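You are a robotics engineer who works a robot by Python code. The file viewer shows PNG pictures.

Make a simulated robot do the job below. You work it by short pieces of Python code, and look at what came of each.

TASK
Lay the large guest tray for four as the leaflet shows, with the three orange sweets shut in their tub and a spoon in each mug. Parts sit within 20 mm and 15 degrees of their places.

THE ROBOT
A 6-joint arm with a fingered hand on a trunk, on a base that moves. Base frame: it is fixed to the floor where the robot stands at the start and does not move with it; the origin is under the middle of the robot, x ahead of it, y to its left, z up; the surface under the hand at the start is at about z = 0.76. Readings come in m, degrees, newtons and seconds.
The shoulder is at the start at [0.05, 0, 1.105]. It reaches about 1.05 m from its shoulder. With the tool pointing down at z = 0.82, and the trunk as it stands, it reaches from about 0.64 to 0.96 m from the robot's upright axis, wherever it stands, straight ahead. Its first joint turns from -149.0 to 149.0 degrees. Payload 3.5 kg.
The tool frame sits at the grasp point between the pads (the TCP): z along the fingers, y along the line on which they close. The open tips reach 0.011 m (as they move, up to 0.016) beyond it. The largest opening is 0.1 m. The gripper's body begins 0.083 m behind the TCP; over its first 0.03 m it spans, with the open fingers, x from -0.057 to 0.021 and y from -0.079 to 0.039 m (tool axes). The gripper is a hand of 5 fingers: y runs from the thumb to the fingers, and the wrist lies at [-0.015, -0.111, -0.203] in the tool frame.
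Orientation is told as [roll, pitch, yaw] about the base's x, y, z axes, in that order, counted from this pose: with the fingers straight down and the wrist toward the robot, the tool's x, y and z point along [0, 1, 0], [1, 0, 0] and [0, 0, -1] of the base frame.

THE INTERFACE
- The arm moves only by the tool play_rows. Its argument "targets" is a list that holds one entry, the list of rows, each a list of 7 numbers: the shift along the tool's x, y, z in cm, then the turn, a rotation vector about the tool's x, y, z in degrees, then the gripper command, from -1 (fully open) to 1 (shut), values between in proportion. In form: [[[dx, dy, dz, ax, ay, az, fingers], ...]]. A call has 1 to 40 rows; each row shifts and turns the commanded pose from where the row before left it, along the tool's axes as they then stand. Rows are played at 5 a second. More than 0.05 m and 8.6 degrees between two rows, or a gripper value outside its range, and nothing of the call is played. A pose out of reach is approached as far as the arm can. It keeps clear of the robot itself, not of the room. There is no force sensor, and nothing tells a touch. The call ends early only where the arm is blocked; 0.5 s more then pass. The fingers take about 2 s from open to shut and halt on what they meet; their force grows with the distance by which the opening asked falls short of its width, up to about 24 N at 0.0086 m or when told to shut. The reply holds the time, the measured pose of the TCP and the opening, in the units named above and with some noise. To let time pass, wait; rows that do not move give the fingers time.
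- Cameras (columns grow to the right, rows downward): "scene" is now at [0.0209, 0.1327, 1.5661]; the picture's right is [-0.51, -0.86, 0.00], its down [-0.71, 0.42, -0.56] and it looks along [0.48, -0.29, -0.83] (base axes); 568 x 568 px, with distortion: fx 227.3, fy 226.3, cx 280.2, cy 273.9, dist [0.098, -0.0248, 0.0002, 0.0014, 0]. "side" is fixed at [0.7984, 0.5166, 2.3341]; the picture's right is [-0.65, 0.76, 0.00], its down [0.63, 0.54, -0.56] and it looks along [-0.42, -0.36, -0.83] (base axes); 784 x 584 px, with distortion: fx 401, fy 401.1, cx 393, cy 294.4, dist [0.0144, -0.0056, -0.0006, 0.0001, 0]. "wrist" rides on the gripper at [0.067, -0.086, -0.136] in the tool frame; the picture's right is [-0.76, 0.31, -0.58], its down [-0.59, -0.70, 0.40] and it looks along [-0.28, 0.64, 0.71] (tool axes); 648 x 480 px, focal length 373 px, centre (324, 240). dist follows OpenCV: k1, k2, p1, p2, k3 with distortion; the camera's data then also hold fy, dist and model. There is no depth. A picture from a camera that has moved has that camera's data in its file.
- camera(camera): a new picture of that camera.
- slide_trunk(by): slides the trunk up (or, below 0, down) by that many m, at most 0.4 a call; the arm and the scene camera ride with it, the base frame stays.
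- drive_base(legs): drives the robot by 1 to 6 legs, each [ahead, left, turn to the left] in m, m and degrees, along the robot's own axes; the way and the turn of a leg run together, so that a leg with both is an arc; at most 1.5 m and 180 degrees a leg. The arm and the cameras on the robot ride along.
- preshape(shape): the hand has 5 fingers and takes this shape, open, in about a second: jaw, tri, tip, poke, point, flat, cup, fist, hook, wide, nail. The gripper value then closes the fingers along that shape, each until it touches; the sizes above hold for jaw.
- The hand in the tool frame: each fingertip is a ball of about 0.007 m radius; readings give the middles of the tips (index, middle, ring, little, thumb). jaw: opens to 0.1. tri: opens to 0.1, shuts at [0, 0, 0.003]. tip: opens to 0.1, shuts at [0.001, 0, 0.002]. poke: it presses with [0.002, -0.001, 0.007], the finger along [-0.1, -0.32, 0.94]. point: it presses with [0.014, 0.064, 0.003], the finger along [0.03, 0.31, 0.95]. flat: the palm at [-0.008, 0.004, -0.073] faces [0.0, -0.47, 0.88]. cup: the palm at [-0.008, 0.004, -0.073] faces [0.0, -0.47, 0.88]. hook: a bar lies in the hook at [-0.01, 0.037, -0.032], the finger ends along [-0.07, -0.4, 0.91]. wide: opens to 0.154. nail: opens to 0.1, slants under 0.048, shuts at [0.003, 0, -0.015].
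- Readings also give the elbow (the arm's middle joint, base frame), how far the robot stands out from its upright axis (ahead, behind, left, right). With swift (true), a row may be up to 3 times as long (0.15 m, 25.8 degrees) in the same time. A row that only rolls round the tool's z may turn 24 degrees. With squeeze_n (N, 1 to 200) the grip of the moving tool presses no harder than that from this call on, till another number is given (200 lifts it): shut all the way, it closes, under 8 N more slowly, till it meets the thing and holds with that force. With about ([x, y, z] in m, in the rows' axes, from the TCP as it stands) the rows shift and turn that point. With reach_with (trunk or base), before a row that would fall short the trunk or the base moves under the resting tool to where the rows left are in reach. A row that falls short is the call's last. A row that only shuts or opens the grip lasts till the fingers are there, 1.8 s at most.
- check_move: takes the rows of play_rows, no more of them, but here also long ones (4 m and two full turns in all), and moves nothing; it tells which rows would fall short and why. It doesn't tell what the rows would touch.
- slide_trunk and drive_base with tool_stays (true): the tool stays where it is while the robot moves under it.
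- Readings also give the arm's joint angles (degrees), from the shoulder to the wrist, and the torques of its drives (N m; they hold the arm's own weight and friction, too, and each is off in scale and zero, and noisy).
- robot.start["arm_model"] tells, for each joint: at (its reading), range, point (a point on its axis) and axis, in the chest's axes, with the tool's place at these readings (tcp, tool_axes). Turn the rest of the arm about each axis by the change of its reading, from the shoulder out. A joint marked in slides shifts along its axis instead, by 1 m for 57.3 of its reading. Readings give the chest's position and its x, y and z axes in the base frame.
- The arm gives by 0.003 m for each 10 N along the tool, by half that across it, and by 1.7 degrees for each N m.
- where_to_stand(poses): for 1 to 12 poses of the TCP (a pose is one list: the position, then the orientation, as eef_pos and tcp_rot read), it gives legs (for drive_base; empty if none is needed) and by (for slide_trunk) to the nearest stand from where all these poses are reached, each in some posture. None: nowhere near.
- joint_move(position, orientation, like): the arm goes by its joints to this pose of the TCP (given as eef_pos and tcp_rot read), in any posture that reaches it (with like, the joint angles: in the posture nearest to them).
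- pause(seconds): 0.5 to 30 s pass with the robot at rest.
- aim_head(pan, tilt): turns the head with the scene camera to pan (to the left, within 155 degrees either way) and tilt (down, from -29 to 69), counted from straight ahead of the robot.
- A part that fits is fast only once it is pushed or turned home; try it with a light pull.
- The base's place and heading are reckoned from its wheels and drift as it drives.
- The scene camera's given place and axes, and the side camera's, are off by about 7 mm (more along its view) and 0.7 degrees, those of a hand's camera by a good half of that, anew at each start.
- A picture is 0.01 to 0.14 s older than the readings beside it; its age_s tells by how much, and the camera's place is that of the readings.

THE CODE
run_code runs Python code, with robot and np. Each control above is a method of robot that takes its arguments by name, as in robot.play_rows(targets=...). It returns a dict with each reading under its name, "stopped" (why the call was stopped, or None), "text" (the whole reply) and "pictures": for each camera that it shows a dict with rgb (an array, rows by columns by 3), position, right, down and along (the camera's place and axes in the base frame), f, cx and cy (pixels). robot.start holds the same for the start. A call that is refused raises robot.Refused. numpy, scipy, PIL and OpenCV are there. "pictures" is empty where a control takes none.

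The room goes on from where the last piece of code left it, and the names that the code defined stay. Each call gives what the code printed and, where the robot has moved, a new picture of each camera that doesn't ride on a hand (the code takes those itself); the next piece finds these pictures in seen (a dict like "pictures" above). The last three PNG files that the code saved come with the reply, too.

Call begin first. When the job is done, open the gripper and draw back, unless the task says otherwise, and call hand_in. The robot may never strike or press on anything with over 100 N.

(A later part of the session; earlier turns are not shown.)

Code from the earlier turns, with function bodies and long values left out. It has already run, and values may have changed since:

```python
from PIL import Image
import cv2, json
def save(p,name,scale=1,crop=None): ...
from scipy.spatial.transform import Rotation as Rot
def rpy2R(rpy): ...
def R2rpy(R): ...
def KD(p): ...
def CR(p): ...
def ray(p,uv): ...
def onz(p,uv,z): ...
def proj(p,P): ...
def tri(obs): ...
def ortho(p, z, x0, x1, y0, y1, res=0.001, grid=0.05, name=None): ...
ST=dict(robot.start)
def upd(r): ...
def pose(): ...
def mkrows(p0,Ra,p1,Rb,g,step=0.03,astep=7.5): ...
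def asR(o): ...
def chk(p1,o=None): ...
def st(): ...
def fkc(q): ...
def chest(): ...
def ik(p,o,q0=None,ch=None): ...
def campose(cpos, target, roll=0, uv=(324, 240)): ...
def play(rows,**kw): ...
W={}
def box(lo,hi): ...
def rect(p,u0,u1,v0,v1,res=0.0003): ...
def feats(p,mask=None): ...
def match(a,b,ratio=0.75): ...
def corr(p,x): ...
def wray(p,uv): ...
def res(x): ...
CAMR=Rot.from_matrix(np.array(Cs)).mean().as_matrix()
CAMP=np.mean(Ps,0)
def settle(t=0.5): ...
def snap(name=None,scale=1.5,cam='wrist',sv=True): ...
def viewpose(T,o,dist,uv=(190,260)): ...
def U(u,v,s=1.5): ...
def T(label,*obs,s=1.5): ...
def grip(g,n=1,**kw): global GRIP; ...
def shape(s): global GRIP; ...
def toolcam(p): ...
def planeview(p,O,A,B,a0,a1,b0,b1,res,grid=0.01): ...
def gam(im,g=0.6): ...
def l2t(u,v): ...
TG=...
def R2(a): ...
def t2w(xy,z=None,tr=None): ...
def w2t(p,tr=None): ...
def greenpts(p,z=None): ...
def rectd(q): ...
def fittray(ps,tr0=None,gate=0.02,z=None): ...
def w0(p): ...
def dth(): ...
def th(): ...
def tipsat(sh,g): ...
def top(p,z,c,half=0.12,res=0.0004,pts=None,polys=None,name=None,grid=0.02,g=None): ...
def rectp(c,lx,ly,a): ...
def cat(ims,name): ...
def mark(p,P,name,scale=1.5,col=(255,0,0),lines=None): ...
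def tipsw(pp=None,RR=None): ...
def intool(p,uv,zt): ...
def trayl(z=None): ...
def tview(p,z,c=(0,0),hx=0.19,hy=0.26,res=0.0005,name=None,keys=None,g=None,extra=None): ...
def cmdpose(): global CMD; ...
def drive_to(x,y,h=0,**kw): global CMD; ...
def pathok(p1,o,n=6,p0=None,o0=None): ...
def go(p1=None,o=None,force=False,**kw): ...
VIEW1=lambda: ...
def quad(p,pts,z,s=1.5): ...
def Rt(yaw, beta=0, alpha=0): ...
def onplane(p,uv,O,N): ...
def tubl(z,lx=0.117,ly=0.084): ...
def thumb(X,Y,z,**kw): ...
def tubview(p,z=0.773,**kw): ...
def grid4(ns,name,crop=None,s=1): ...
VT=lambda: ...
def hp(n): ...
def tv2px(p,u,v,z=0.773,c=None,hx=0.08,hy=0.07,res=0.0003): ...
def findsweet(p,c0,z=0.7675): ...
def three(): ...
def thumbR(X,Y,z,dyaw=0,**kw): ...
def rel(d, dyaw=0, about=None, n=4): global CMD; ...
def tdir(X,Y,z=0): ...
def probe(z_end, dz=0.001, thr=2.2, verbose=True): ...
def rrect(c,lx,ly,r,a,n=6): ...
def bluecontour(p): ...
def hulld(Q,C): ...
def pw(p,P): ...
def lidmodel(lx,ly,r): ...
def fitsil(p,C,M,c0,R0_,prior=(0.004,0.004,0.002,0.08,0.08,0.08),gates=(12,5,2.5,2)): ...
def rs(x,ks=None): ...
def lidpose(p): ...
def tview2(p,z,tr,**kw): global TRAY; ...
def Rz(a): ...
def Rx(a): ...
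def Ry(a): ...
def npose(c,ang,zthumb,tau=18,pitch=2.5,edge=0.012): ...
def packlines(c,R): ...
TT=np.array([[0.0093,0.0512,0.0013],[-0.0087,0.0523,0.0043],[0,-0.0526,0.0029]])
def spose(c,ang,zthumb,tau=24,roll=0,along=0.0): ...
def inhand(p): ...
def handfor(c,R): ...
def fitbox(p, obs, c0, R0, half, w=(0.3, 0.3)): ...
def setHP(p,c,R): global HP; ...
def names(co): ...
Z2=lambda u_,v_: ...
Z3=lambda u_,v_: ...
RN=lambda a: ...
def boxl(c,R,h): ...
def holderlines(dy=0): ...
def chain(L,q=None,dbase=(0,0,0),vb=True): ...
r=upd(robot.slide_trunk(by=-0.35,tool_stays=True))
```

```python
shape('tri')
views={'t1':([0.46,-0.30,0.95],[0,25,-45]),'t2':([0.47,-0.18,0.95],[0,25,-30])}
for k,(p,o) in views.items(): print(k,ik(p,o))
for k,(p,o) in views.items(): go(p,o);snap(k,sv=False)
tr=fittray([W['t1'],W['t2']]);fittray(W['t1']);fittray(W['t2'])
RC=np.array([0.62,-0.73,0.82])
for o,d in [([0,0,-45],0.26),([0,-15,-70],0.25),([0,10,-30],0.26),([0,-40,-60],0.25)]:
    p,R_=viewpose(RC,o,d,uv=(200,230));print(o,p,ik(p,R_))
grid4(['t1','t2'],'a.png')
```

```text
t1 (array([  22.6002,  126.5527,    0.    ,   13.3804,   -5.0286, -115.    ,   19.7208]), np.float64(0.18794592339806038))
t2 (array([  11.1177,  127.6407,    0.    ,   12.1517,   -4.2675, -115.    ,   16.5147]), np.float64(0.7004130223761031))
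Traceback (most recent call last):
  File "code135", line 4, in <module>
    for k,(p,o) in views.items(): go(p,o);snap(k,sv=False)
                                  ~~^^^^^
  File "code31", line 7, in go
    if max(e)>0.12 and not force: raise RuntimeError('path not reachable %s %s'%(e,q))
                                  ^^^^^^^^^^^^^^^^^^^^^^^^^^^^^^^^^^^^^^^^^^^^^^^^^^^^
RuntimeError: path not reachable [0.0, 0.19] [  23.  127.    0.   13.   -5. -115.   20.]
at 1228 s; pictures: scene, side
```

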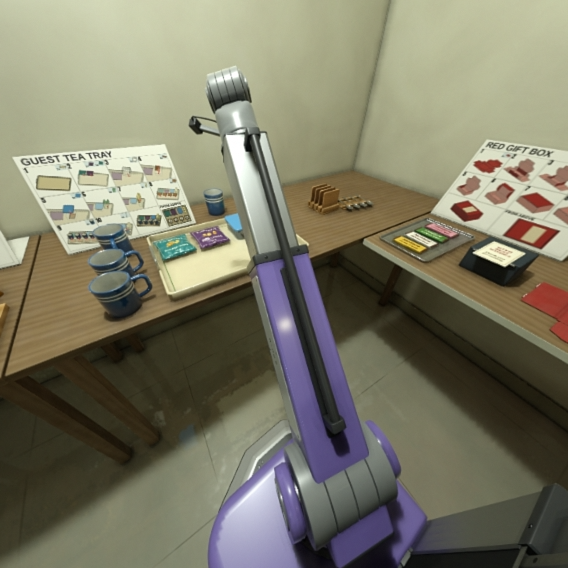

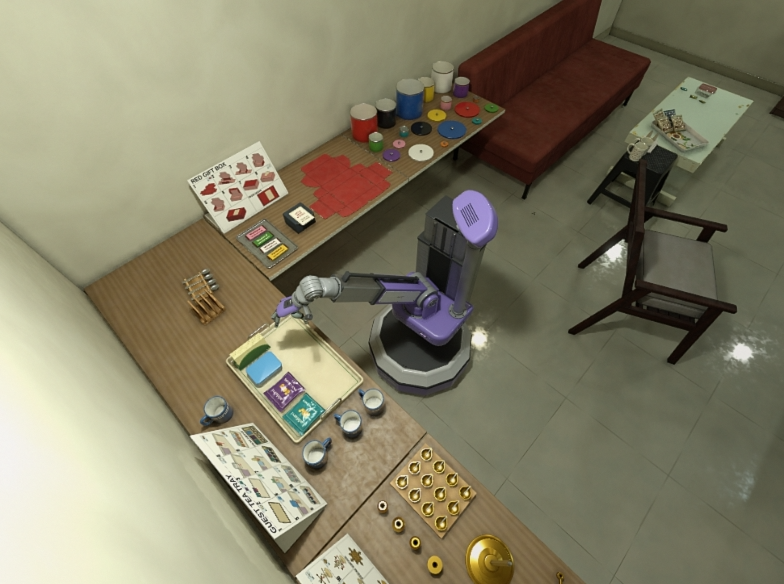

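```python
views={'t1':([0.42,-0.36,0.93],[0,20,-45]),'t2':([0.43,-0.17,0.93],[0,18,-40])}
for k,(p,o) in views.items(): print(k,ik(p,o))
for k,(p,o) in views.items(): go(p,o);snap(k,sv=False)
tr=fittray([W['t1'],W['t2']]);fittray(W['t1']);fittray(W['t2'])
RC=np.array([0.62,-0.73,0.82])
for o,d in [([0,0,-45],0.26),([0,-15,-70],0.25),([0,10,-30],0.26),([0,-40,-60],0.25)]:
    p,R_=viewpose(RC,o,d,uv=(200,230));print(o,p,ik(p,R_))
grid4(['t1','t2'],'a.png')
```

```text
t1 (array([  29.2465,  126.5058,    0.    ,   11.3665,   -4.8493, -110.0111,   13.359 ]), np.float64(2.129255261356598e-14))
t2 (array([   8.8415,  129.7126,    0.    ,    8.5549,  -10.5474, -112.9145,   25.531 ]), np.float64(2.958440658554395e-12))
t 1230.4 pos [ 0.4193 -0.3585  0.9293] err [-0.7  1.5 -0.7] 0.4 rot [0.3, 19.8, -44.8] open 0.0998 q [29.5, 126.6, 0.0, 11.3, -4.5, -110.0, 13.1]
t 1232.8 pos [ 0.4298 -0.1699  0.9299] err [-0.2  0.1 -0.1] 0.3 rot [-0.2, 18.1, -40.2] open 0.0998 q [9.0, 129.7, 0.0, 8.6, -10.7, -113.1, 25.4]
tray [ 0.5722 -0.2197] -4.34 n back/front/left/right 80 1916 0 381 rms 0.92
tray [ 0.571  -0.2191] -3.97 n back/front/left/right 0 765 0 380 rms 0.75
tray [ 0.5748 -0.193 ] -4.02 n back/front/left/right 80 1152 0 3 rms 0.74
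[0, 0, -45] [ 0.5421 -0.7447  0.905 ] (array([ 47.6357, 113.3333,   0.    ,  19.    ,   1.5547, -69.9135,  -2.1579]), np.float64(5.588103232201175))
[0, -15, -70] [ 0.5385 -0.6981  0.8836] (array([ 40.1652, 111.9332,   0.    ,  17.857 , -25.3362, -66.1129,  30.2439]), np.float64(1.1557533142055485e-11))
[0, 10, -30] [ 0.5619 -0.7721  0.9114] (array([ 48.9698, 112.9216,   0.    ,  19.    ,   8.478 , -73.3251, -17.245 ]), np.float64(11.956144386181098))
[0, -40, -60] [ 0.5235 -0.6941  0.8532] (array([ 41.4095, 105.4408,   0.    ,  11.6578, -33.7931, -33.8115,  33.3827]), np.float64(2.3168608066050316e-14))
at 1233 s; pictures: scene, side, a.png
```

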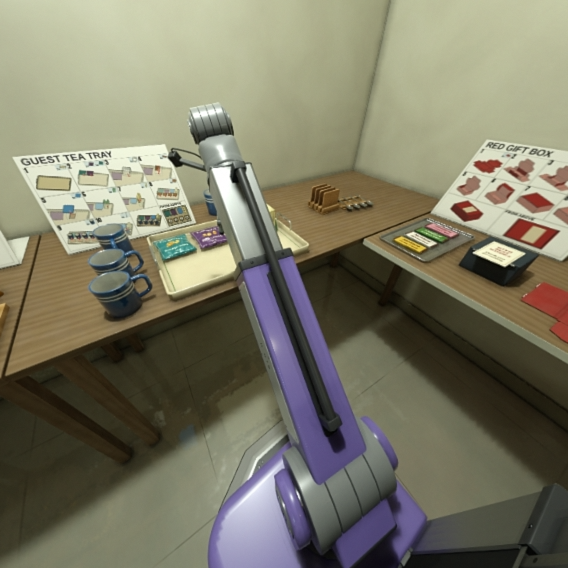

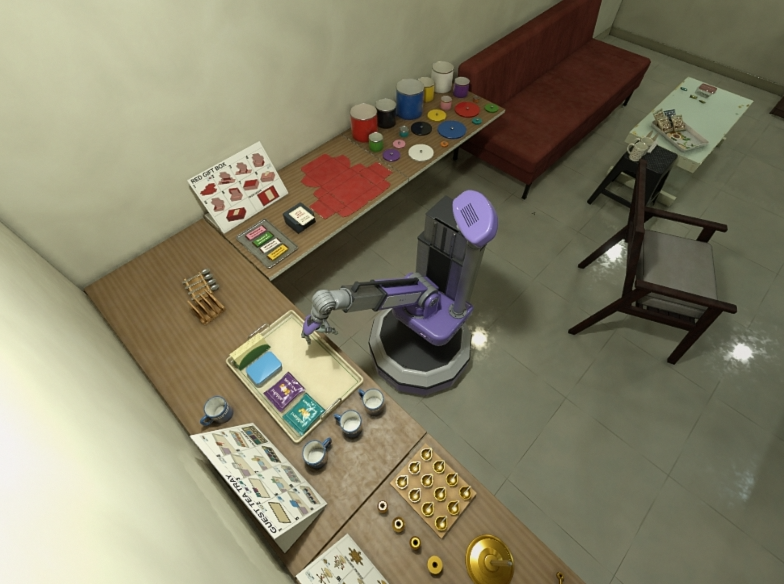

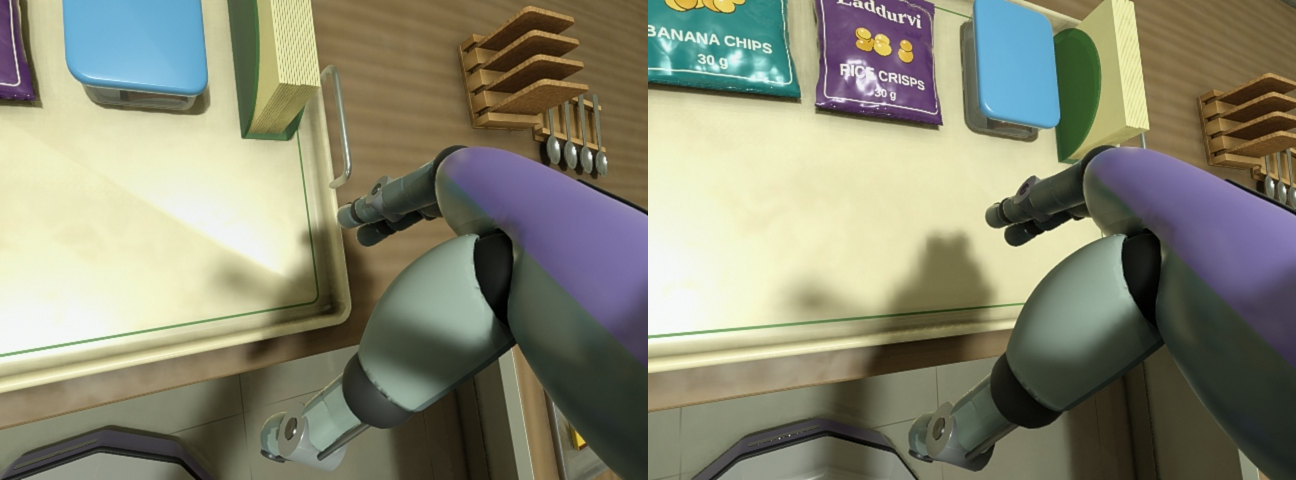

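```python
TRAY=np.array([0.572,-0.2195,np.radians(-4.2)])
go([0.47,-0.55,0.94],[0,0,-60])
views={'r1':([0.53,-0.67,0.90],[0,-10,-65]),'r2':([0.50,-0.72,0.87],[0,-35,-50]),'r3':([0.56,-0.62,0.87],[0,-5,-95])}
for k,(p,o) in views.items(): print(k,ik(p,o))
for k,(p,o) in views.items(): go(p,o);snap(k)
```

```text
t 1236.4 pos [ 0.47   -0.5509  0.937 ] err [ 0.  -0.9 -3. ] 0.5 rot [0.2, 0.1, -59.6] open 0.0998 q [38.0, 121.8, 0.0, 14.6, -12.7, -86.9, 18.4]
r1 (array([ 40.3856, 114.4133,   0.    ,  17.6546, -18.7651, -71.0427,  23.5617]), np.float64(1.0043443995555497e-13))
r2 (array([ 47.7019, 108.1612,   0.    ,  12.5109,  -3.6025, -36.1669,   3.567 ]), np.float64(2.1465290583918327e-14))
r3 (array([ 32.3647, 111.862 ,   0.    ,  19.    , -36.4835, -88.0832,  55.6756]), np.float64(1.1504081763995033))
t 1239.0 pos [ 0.5309 -0.6692  0.8998] err [ 0.9  0.8 -0.2] 0.2 rot [0.1, -10.2, -65.1] open 0.0998 q [40.4, 114.4, 0.0, 17.7, -18.8, -71.0, 23.7]
t 1240.8 pos [ 0.5005 -0.7192  0.8697] err [ 0.5  0.8 -0.3] 0.3 rot [-0.1, -34.8, -49.8] open 0.0998 q [47.8, 108.2, 0.0, 12.6, -3.3, -36.3, 3.2]
Traceback (most recent call last):
  File "code137", line 5, in <module>
    for k,(p,o) in views.items(): go(p,o);snap(k)
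                                  ~~^^^^^
  File "code31", line 7, in go
    if max(e)>0.12 and not force: raise RuntimeError('path not reachable %s %s'%(e,q))
                                  ^^^^^^^^^^^^^^^^^^^^^^^^^^^^^^^^^^^^^^^^^^^^^^^^^^^^
RuntimeError: path not reachable [0.0, 0.0, 0.0, 1.14] [ 32. 112.   0.  19. -37. -88.  56.]
at 1241 s; pictures: scene, side, r1.png, r2.png
```

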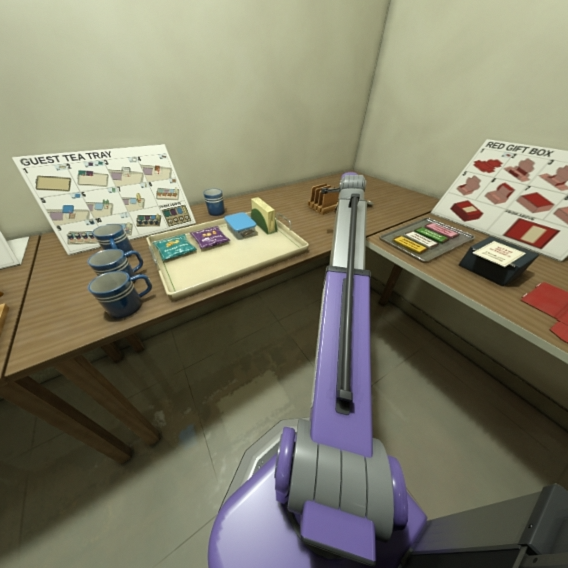

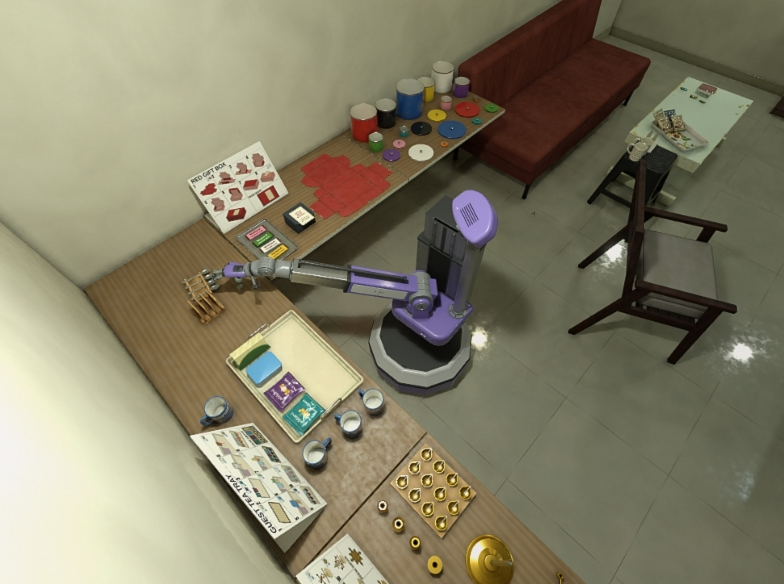

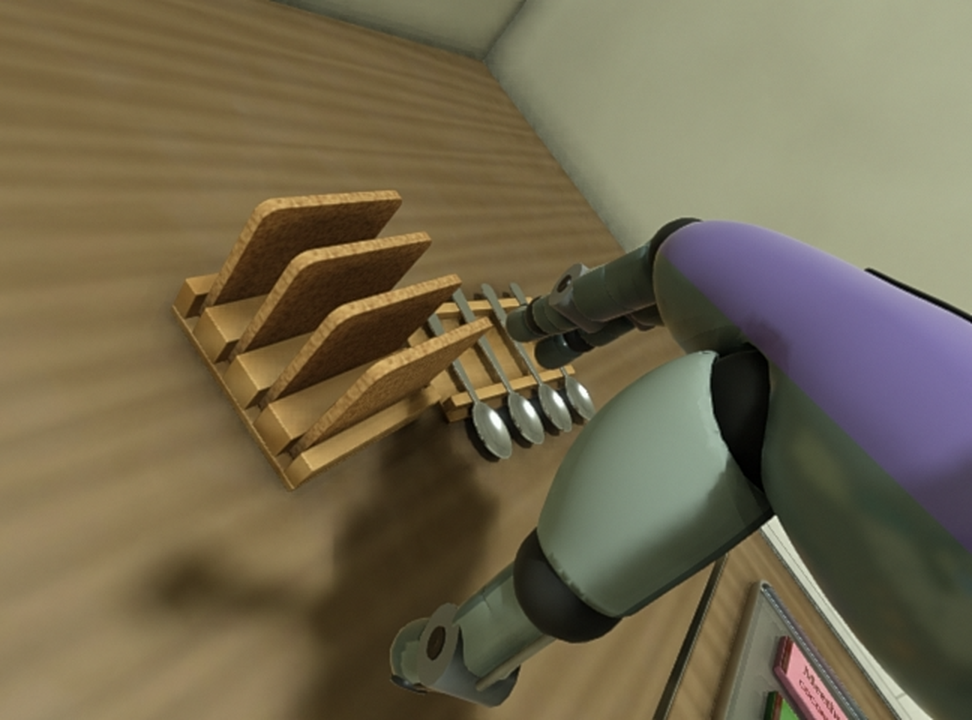

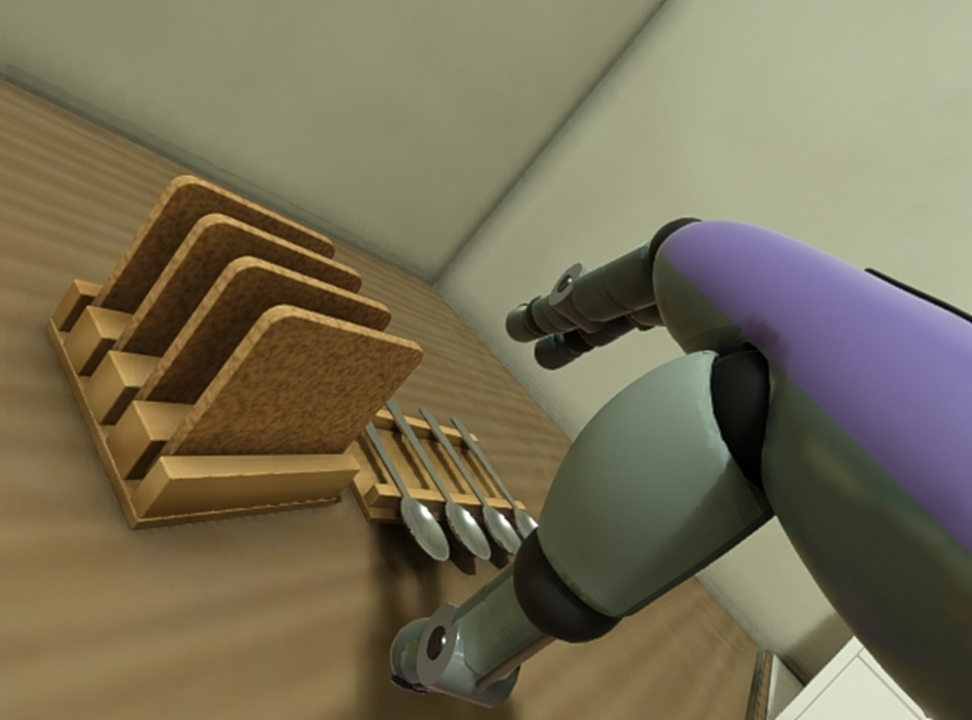

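```python
go([0.53,-0.63,0.86],[0,-8,-90]);snap('r3',sv=False)
def zoom(n,box,s=3,name=None,g=None,lines=None,pts=None):
    # box in 1.5x pixel coordinates; returns converter from zoomed to 1.5x coordinates
    p=W[n];x0,y0,x1,y1=box;k=1.5*s
    im=cv2.resize(p['rgb'],None,fx=k,fy=k,interpolation=cv2.INTER_CUBIC)
    if g: im=gam(im,g)
    for Q in lines or []:
        uv=(proj(p,Q)+0.5)*k-0.5;cv2.polylines(im,[np.round(uv).astype(np.int32)],True,(255,0,255),1)
    for X in (np.array(pts).reshape(-1,3) if pts is not None else []):
        uv=(proj(p,X)+0.5)*k-0.5;cv2.circle(im,tuple(int(round(a)) for a in uv),3,(255,0,0),1)
    im=im[int(y0*s):int(y1*s),int(x0*s):int(x1*s)]
    if name: Image.fromarray(im).save(name)
    ZM[n]=(x0,y0,s);return im
ZM={}
def Z(n,u_,v_):
    x0,y0,s=ZM[n];return (n,x0+(u_+0.5)/s-0.5,y0+(v_+0.5)/s-0.5)
zoom('r1',(150,170,520,510),3,'a.png');zoom('r2',(30,160,440,540),3,'b.png');save(W['r3'],'c.png',1.5)
```

```text
t 1243.1 pos [ 0.5286 -0.6289  0.8603] err [-1.4  1.1  0.3] 0.3 rot [-0.1, -8.3, -90.0] open 0.0998 q [34.2, 111.7, 0.0, 17.6, -36.2, -83.5, 50.5]
at 1243 s; pictures: scene, side, a.png, b.png, c.png
```

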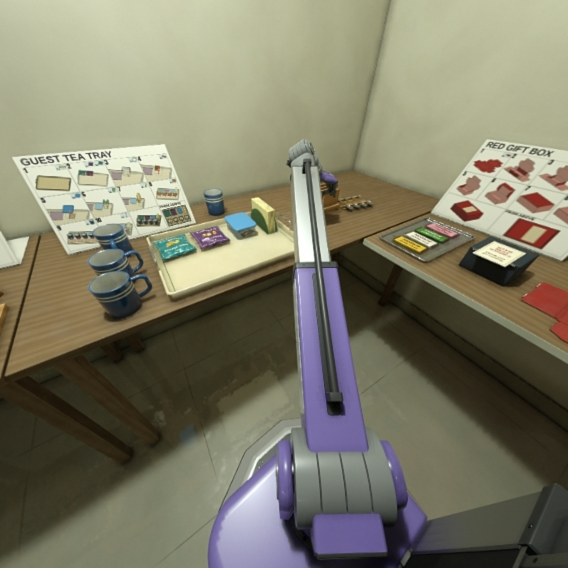

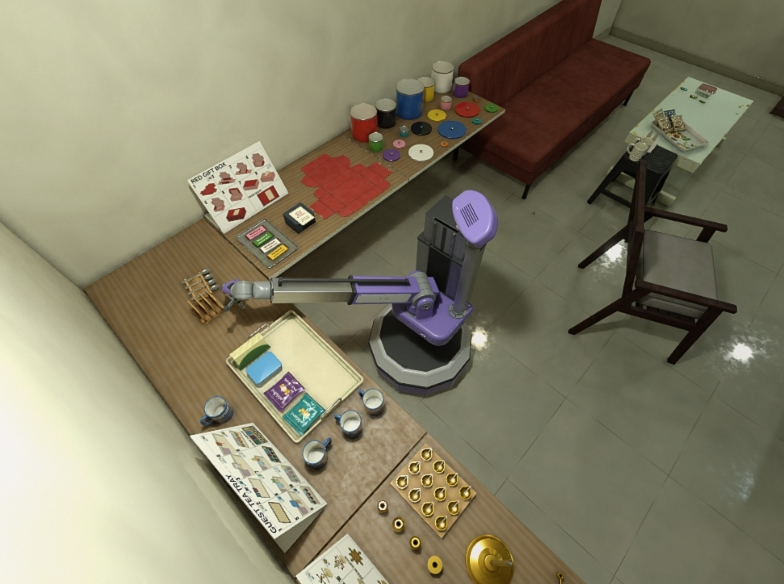

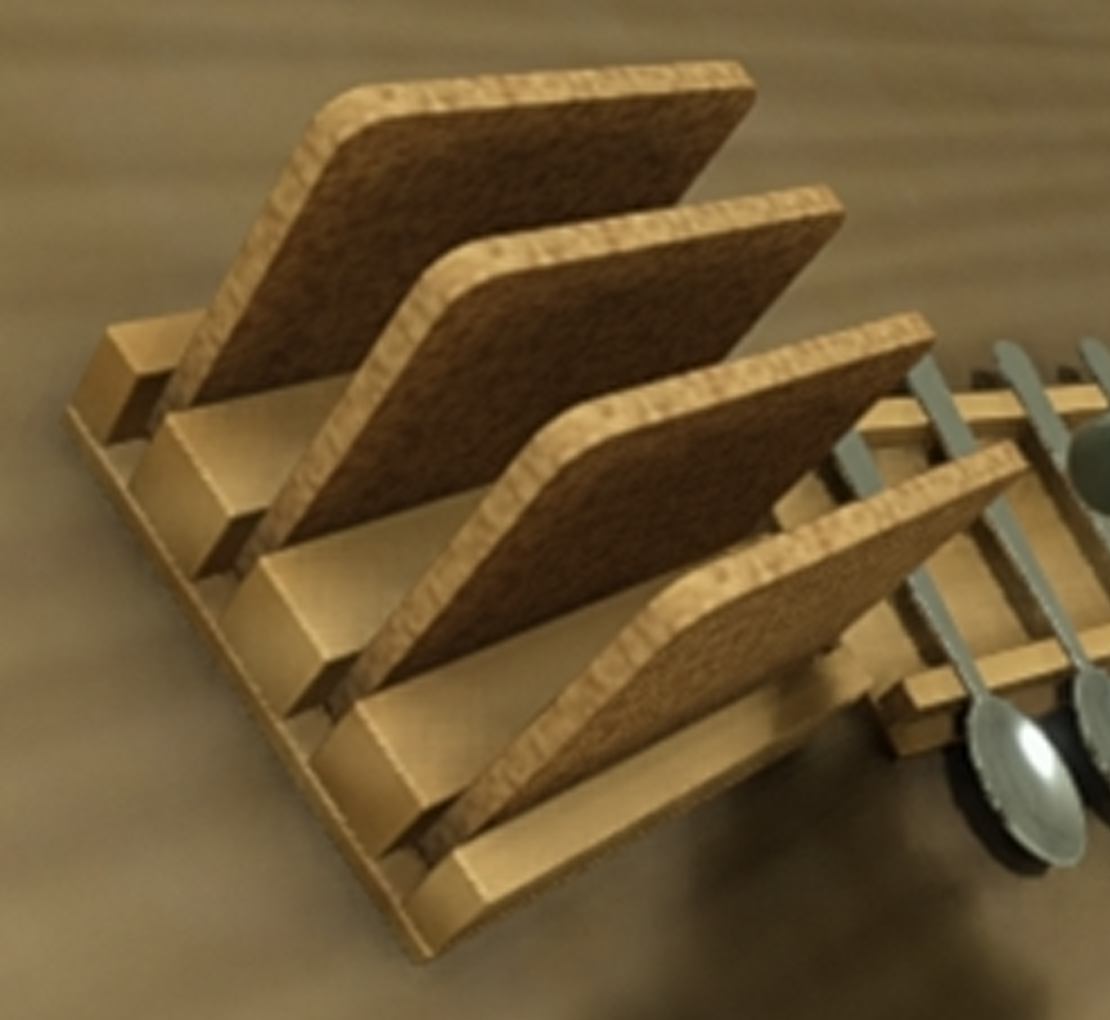

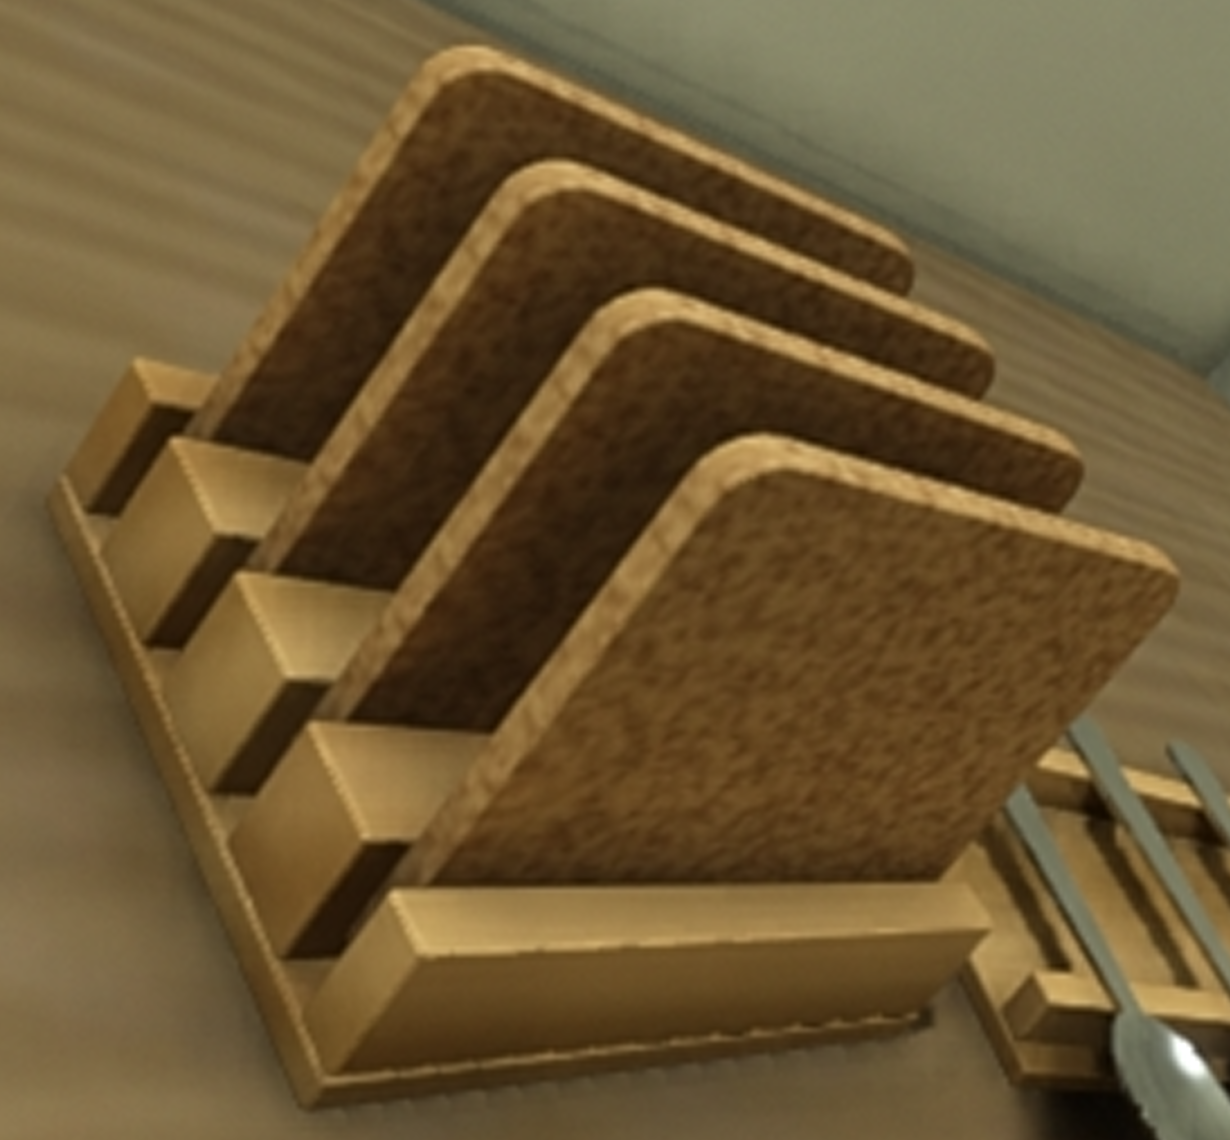

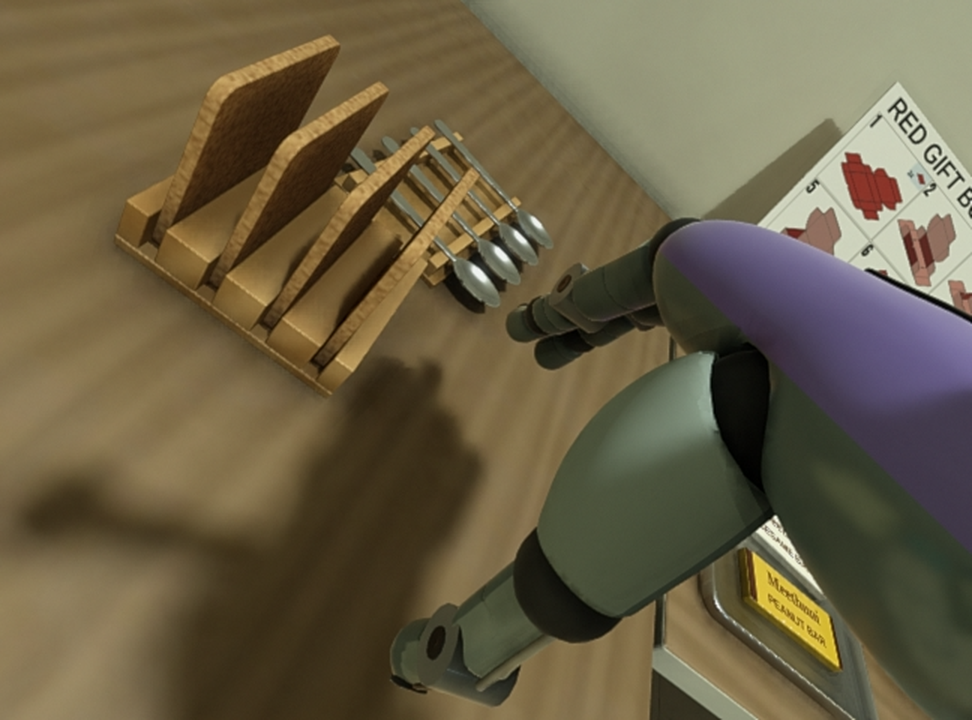

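```python
a_=[(490,903),(456,850),(422,811),(359,701),(328,660),(263,557),(231,517),(169,414),(135,375),(107,329),(873,685)]
b_=[(420,956),(392,892),(361,841),(311,723),(283,681),(238,573),(216,535),(171,438),(150,404),(136,359),(989,928)]
RB=np.array([T(i,Z('r1',*a),Z('r2',*b)) for i,(a,b) in enumerate(zip(a_,b_))])
d=RB[9]-RB[0];print(np.degrees(np.arctan2(d[1],d[0])),np.linalg.norm(d));d=RB[0]-RB[10];print(np.degrees(np.arctan2(d[1],d[0]))-90,np.linalg.norm(d))
AR=np.degrees(np.arctan2(*(RB[9]-RB[0])[[1,0]]))
def coutline(c,R,side=0.090,t=0.006,r=0.01):
    # coaster frame: x up, y left, z normal (front face at +z)
    h=side/2-r;P=[]
    for k,(sx,sy) in enumerate([(1,1),(-1,1),(-1,-1),(1,-1)]):
        for a in np.radians(np.linspace(0,90,5)+90*k): P.append([sx*h+r*np.cos(a),sy*h+r*np.sin(a)])
    P=np.array(P);return [c+np.c_[P,np.full(len(P),z)]@R.T for z in (t/2,-t/2)]
RCo=Rz(AR)@Ry(-90);lv=Rz(AR)@[0,1,0]
CO=[]
for i in range(4):
    m=(RB[1+2*i]+RB[2+2*i])/2-lv*np.linalg.norm(RB[0]-RB[10])/2;m[2]=0.764+0.045;CO.append(m);print(m)
L=sum([coutline(c_,RCo) for c_ in CO],[])
zoom('r1',(150,170,520,510),3,'a.png',lines=L);zoom('r2',(30,160,440,540),3,'b.png',lines=L);zoom('r3',(100,20,500,410),3,'c.png',lines=L);
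```

```text
0 [ 0.5686 -0.689   0.784 ] [0.4 0.4]
1 [ 0.5785 -0.6898  0.7841] [0.3 0.3]
2 [ 0.5864 -0.6889  0.7844] [0.2 0.2]
3 [ 0.6068 -0.6913  0.7842] [0.4 0.4]
4 [ 0.6153 -0.6915  0.7834] [0.5 0.5]
5 [ 0.6349 -0.6924  0.7844] [0.4 0.4]
6 [ 0.6434 -0.6928  0.7836] [0.2 0.2]
7 [ 0.6633 -0.6938  0.7843] [0.5 0.5]
8 [ 0.6721 -0.694   0.7833] [0.2 0.2]
9 [ 0.6804 -0.694   0.7849] [0. 0.]
10 [ 0.5639 -0.7888  0.7837] [0.5 0.5]
-2.5594958481693597 0.11194798619432499
-2.6990397091018963 0.0999309512144031
[ 0.5802 -0.7393  0.809 ]
[ 0.6088 -0.7413  0.809 ]
[ 0.6369 -0.7425  0.809 ]
[ 0.6655 -0.7439  0.809 ]
at 1243 s; pictures: a.png, b.png, c.png
```

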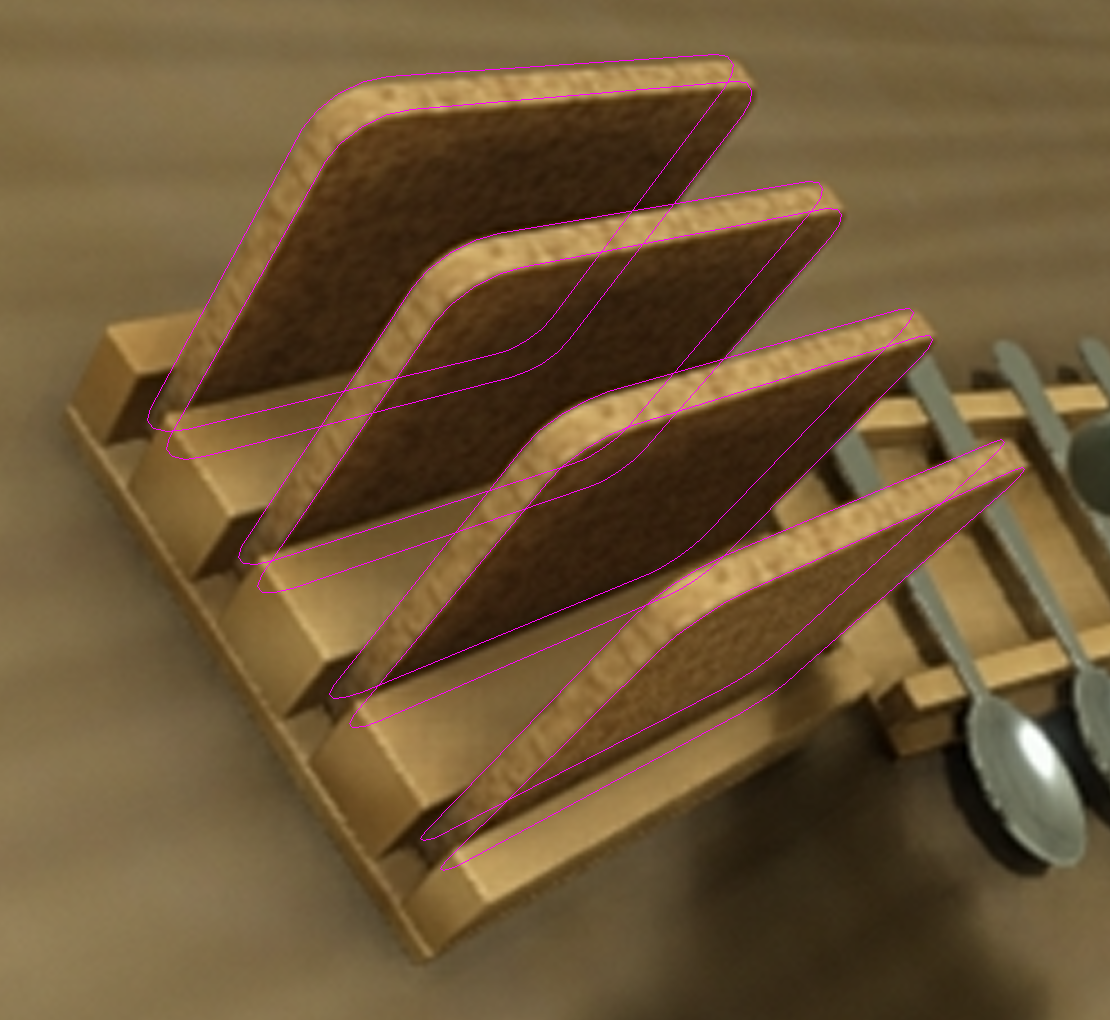

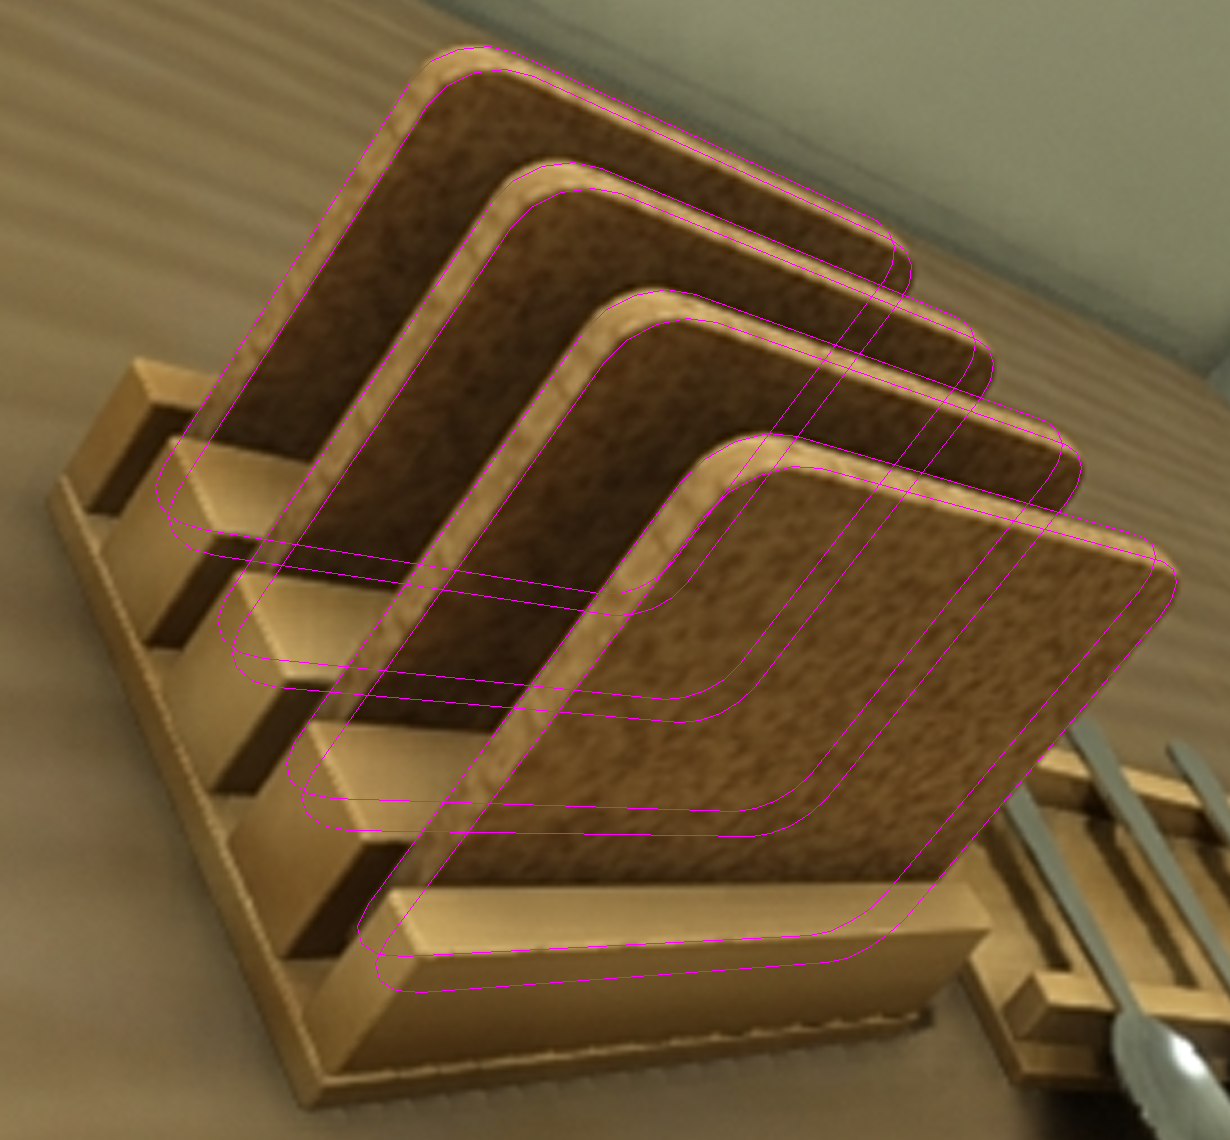

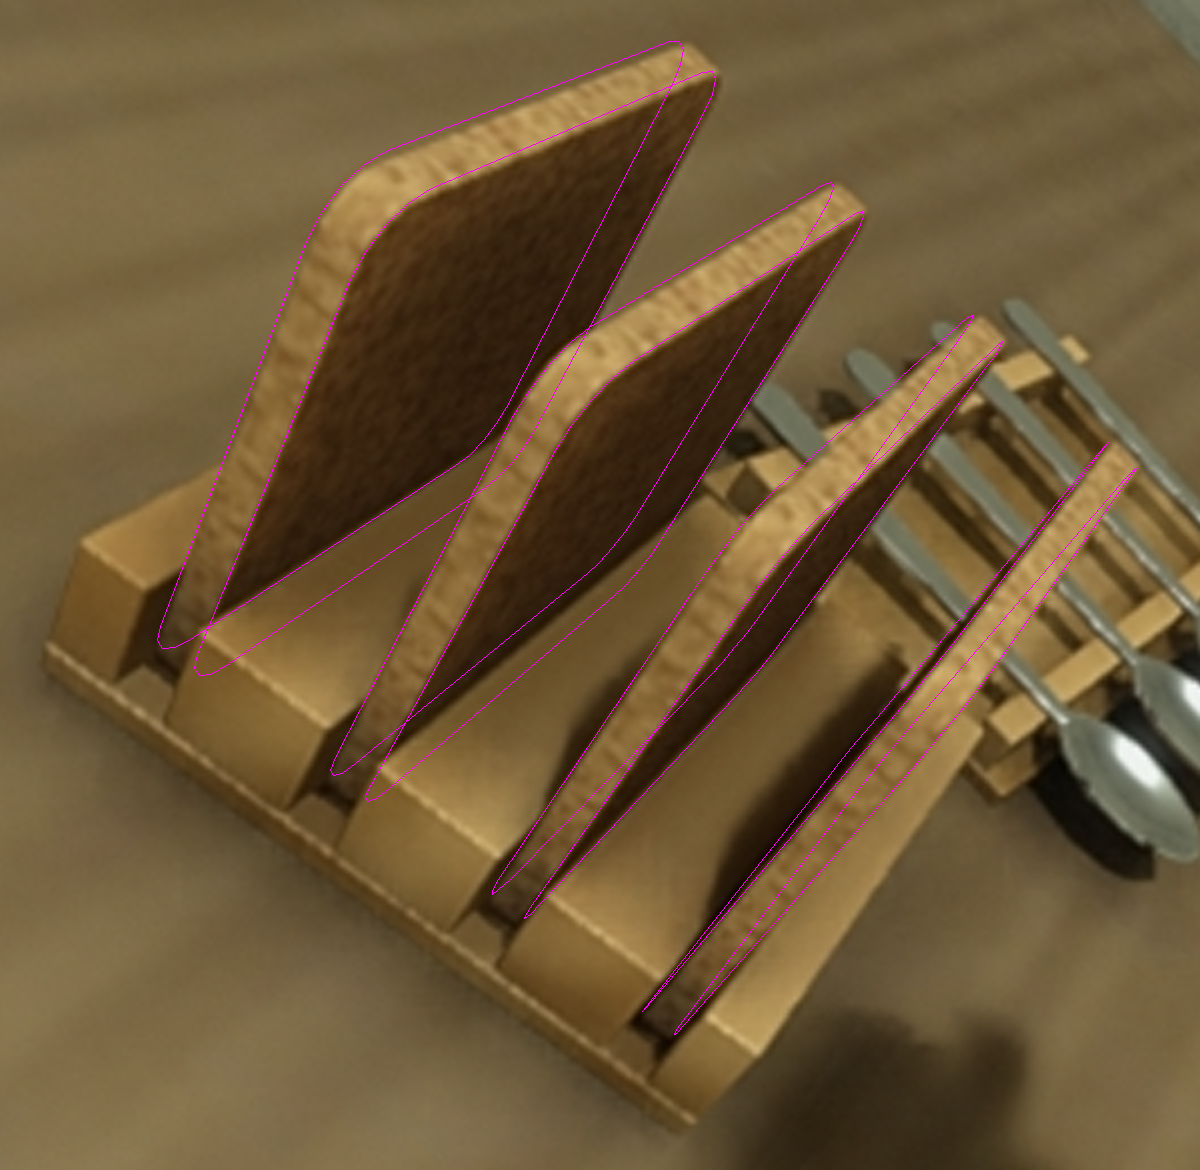

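```python
AR=-2.6;RCo=Rz(AR)@Ry(-90);fw=Rz(AR)@[1,0,0]
CO=[np.array([0.5802,-0.7397,0.8087])+fw*0.0284*i for i in range(4)]
def cgrip(c,zt=0.834,depth=0.0003):
    R=Rt(AR-90,90-14);t=TT@R.T;tl=t@Rz(AR)
    off=np.array([depth-tl[:,0].mean(),-(tl[2,1]+(tl[0,1]+tl[1,1])/2)/2,0])
    p=c+Rz(AR)@off;p[2]=zt;return p,R
pg,Rg=cgrip(CO[0]);print(pg,((pg+TT@Rg.T-CO[0])@Rz(AR)).round(4))
way=[([0.50,-0.68,0.89],Rt(-90,40)),(pg-fw*0.04+[0,0,0.02],Rg),(pg-fw*0.015,Rg)]
assert chain([pose()]+way+[(pg,Rg)])<0.1
for p,R_ in way: go(p,R_)
go(pg,Rg,step=0.004)
snap('k1',sv=False);print(((tipsw()-CO[0])@Rz(AR)).round(4))
mark(W['k1'],tipsw()[[0,1,4]],'a.png',lines=coutline(CO[0],RCo)+coutline(CO[1],RCo)[:1])
```

```text
[ 0.5777 -0.74    0.834 ] [[ 0.001  -0.0516  0.034 ]
 [-0.0004 -0.0527  0.0158]
 [ 0.0003  0.0522  0.0246]]
[ 0.529 -0.629  0.86 ] [ 34. 112.   0.  18. -36. -84.  51.] err 0.0 min|q6| 999 wrist [ 0.514 -0.49   1.045] cam [ 0.598 -0.519  0.982]
[ 0.5  -0.68  0.89] [ 47. 113.   0.  14.  -2. -61.  56.] err 0.0 min|q6| 61 wrist [ 0.358 -0.569  1.036] cam [ 0.465 -0.589  1.039]
[ 0.538 -0.738  0.854] [ 51. 101.   0.  13.  26. -24.  55.] err 0.0 min|q6| 24 wrist [ 0.342 -0.618  0.889] cam [ 0.426 -0.642  0.954]
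[ 0.563 -0.739  0.834] [ 50.  99.   0.  14.  25. -22.  57.] err 0.0 min|q6| 22 wrist [ 0.367 -0.619  0.869] cam [ 0.451 -0.643  0.934]
[ 0.578 -0.74   0.834] [ 49.  99.   0.  14.  23. -22.  59.] err 0.0 min|q6| 22 wrist [ 0.382 -0.62   0.869] cam [ 0.466 -0.643  0.934]
t 1245.2 pos [ 0.4986 -0.6814  0.8902] err [-1.4 -1.4  0.2] 0.2 rot [39.8, 0.0, -90.0] open 0.0998 q [47.5, 113.0, 0.0, 13.9, -1.9, -60.9, 56.3]
t 1247.1 pos [ 0.5375 -0.7377  0.8543] err [-0.2  0.5  0.3] 0.2 rot [75.9, -0.1, -92.7] open 0.0998 q [51.1, 101.0, 0.0, 12.9, 25.8, -24.5, 55.5]
t 1248.5 pos [ 0.5627 -0.7404  0.8331] err [-0.  -1.1 -0.9] 0.2 rot [75.8, -0.1, -92.7] open 0.0998 q [49.6, 99.1, 0.0, 13.7, 24.4, -22.1, 56.7]
t 1250.3 pos [ 0.5786 -0.7405  0.8336] err [ 0.9 -0.5 -0.4] 0.4 rot [76.2, 0.3, -92.7] open 0.0998 q [48.7, 99.1, 0.0, 14.3, 22.4, -21.9, 59.3]
[[-0.0002 -0.0566  0.0332]
 [ 0.0001 -0.0581  0.0152]
 [-0.0471  0.0148  0.0119]
 [-0.0566  0.015   0.0039]
 [ 0.0016  0.0567  0.0241]]
at 1250 s; pictures: scene, side, a.png
```

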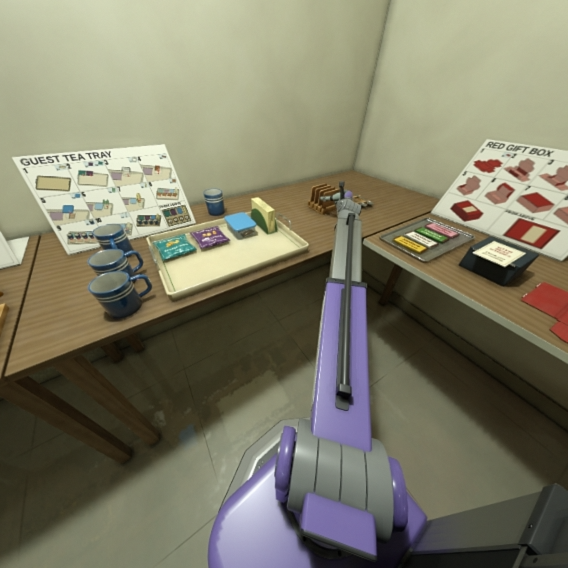

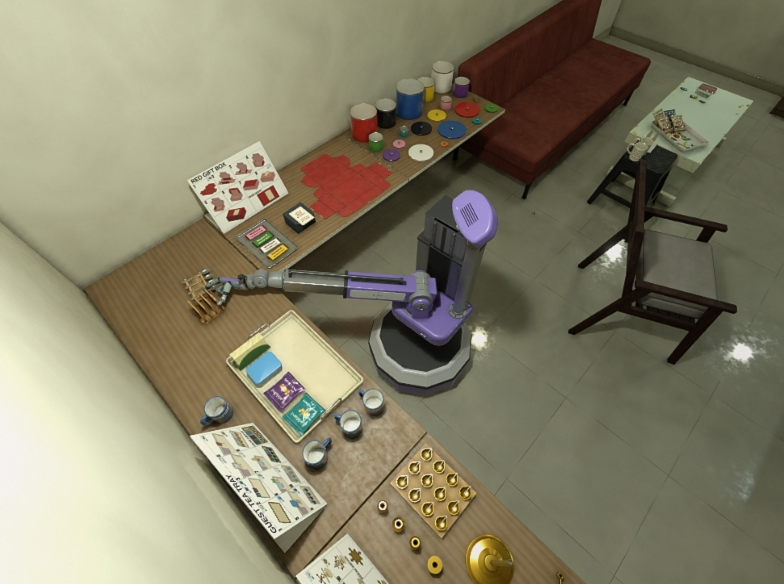

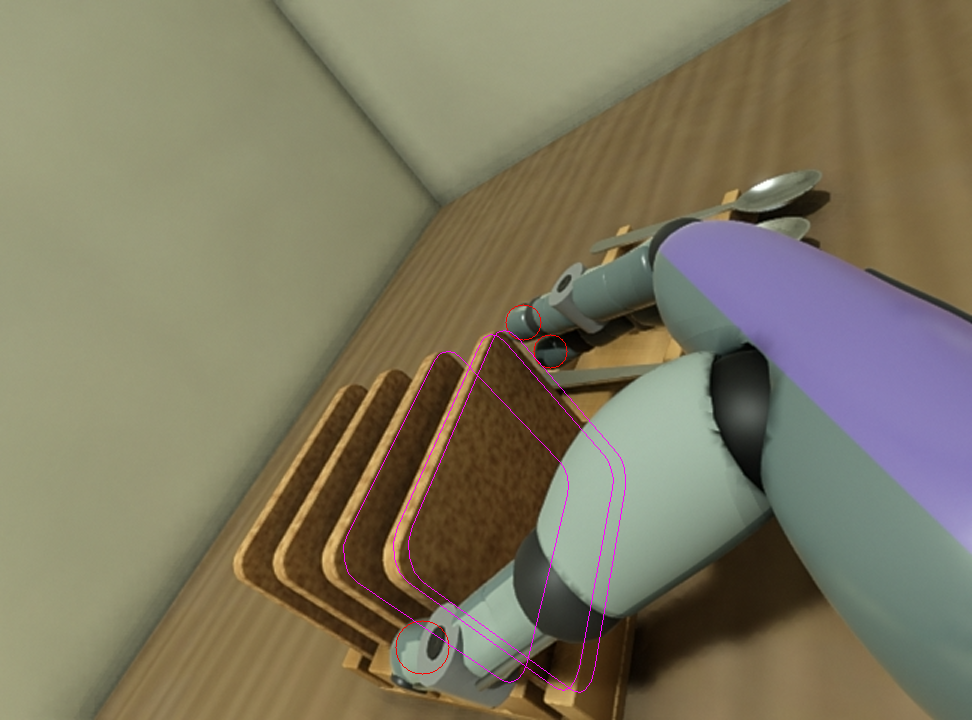

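```python
def snapavg(name,n=5):
    ps_=[snap() for i in range(n)];p=dict(ps_[-1])
    p['position']=np.mean([q['position'] for q in ps_],0)
    M=np.mean([CR(q) for q in ps_],0);U_,_,Vt=np.linalg.svd(M);M=U_@Vt;p['right'],p['down'],p['along']=M.T
    p['rgb']=np.mean([q['rgb'] for q in ps_],0).astype(np.uint8)
    print('spread mm',(np.std([q['position'] for q in ps_],0)*1000).round(2))
    W[name]=p;return p
def toolof(p):
    R_=CR(p)@CAMR.T;return p['position']-R_@CAMP,R_
snapavg('k2');print(toolof(W['k2'])[0],R2rpy(toolof(W['k2'])[1]),pg)
zoom('k2',(220,290,660,720),2.6,'a.png',g=0.75,lines=coutline(CO[0],RCo)+coutline(CO[1],RCo)[:1]+coutline(CO[3],RCo)[:1],pts=RB);
```

```text
spread mm [0. 0. 0.]
[ 0.5784 -0.7408  0.8343] [ 76.3094   0.3329 -92.7226] [ 0.5777 -0.74    0.834 ]
at 1250 s; pictures: a.png
```

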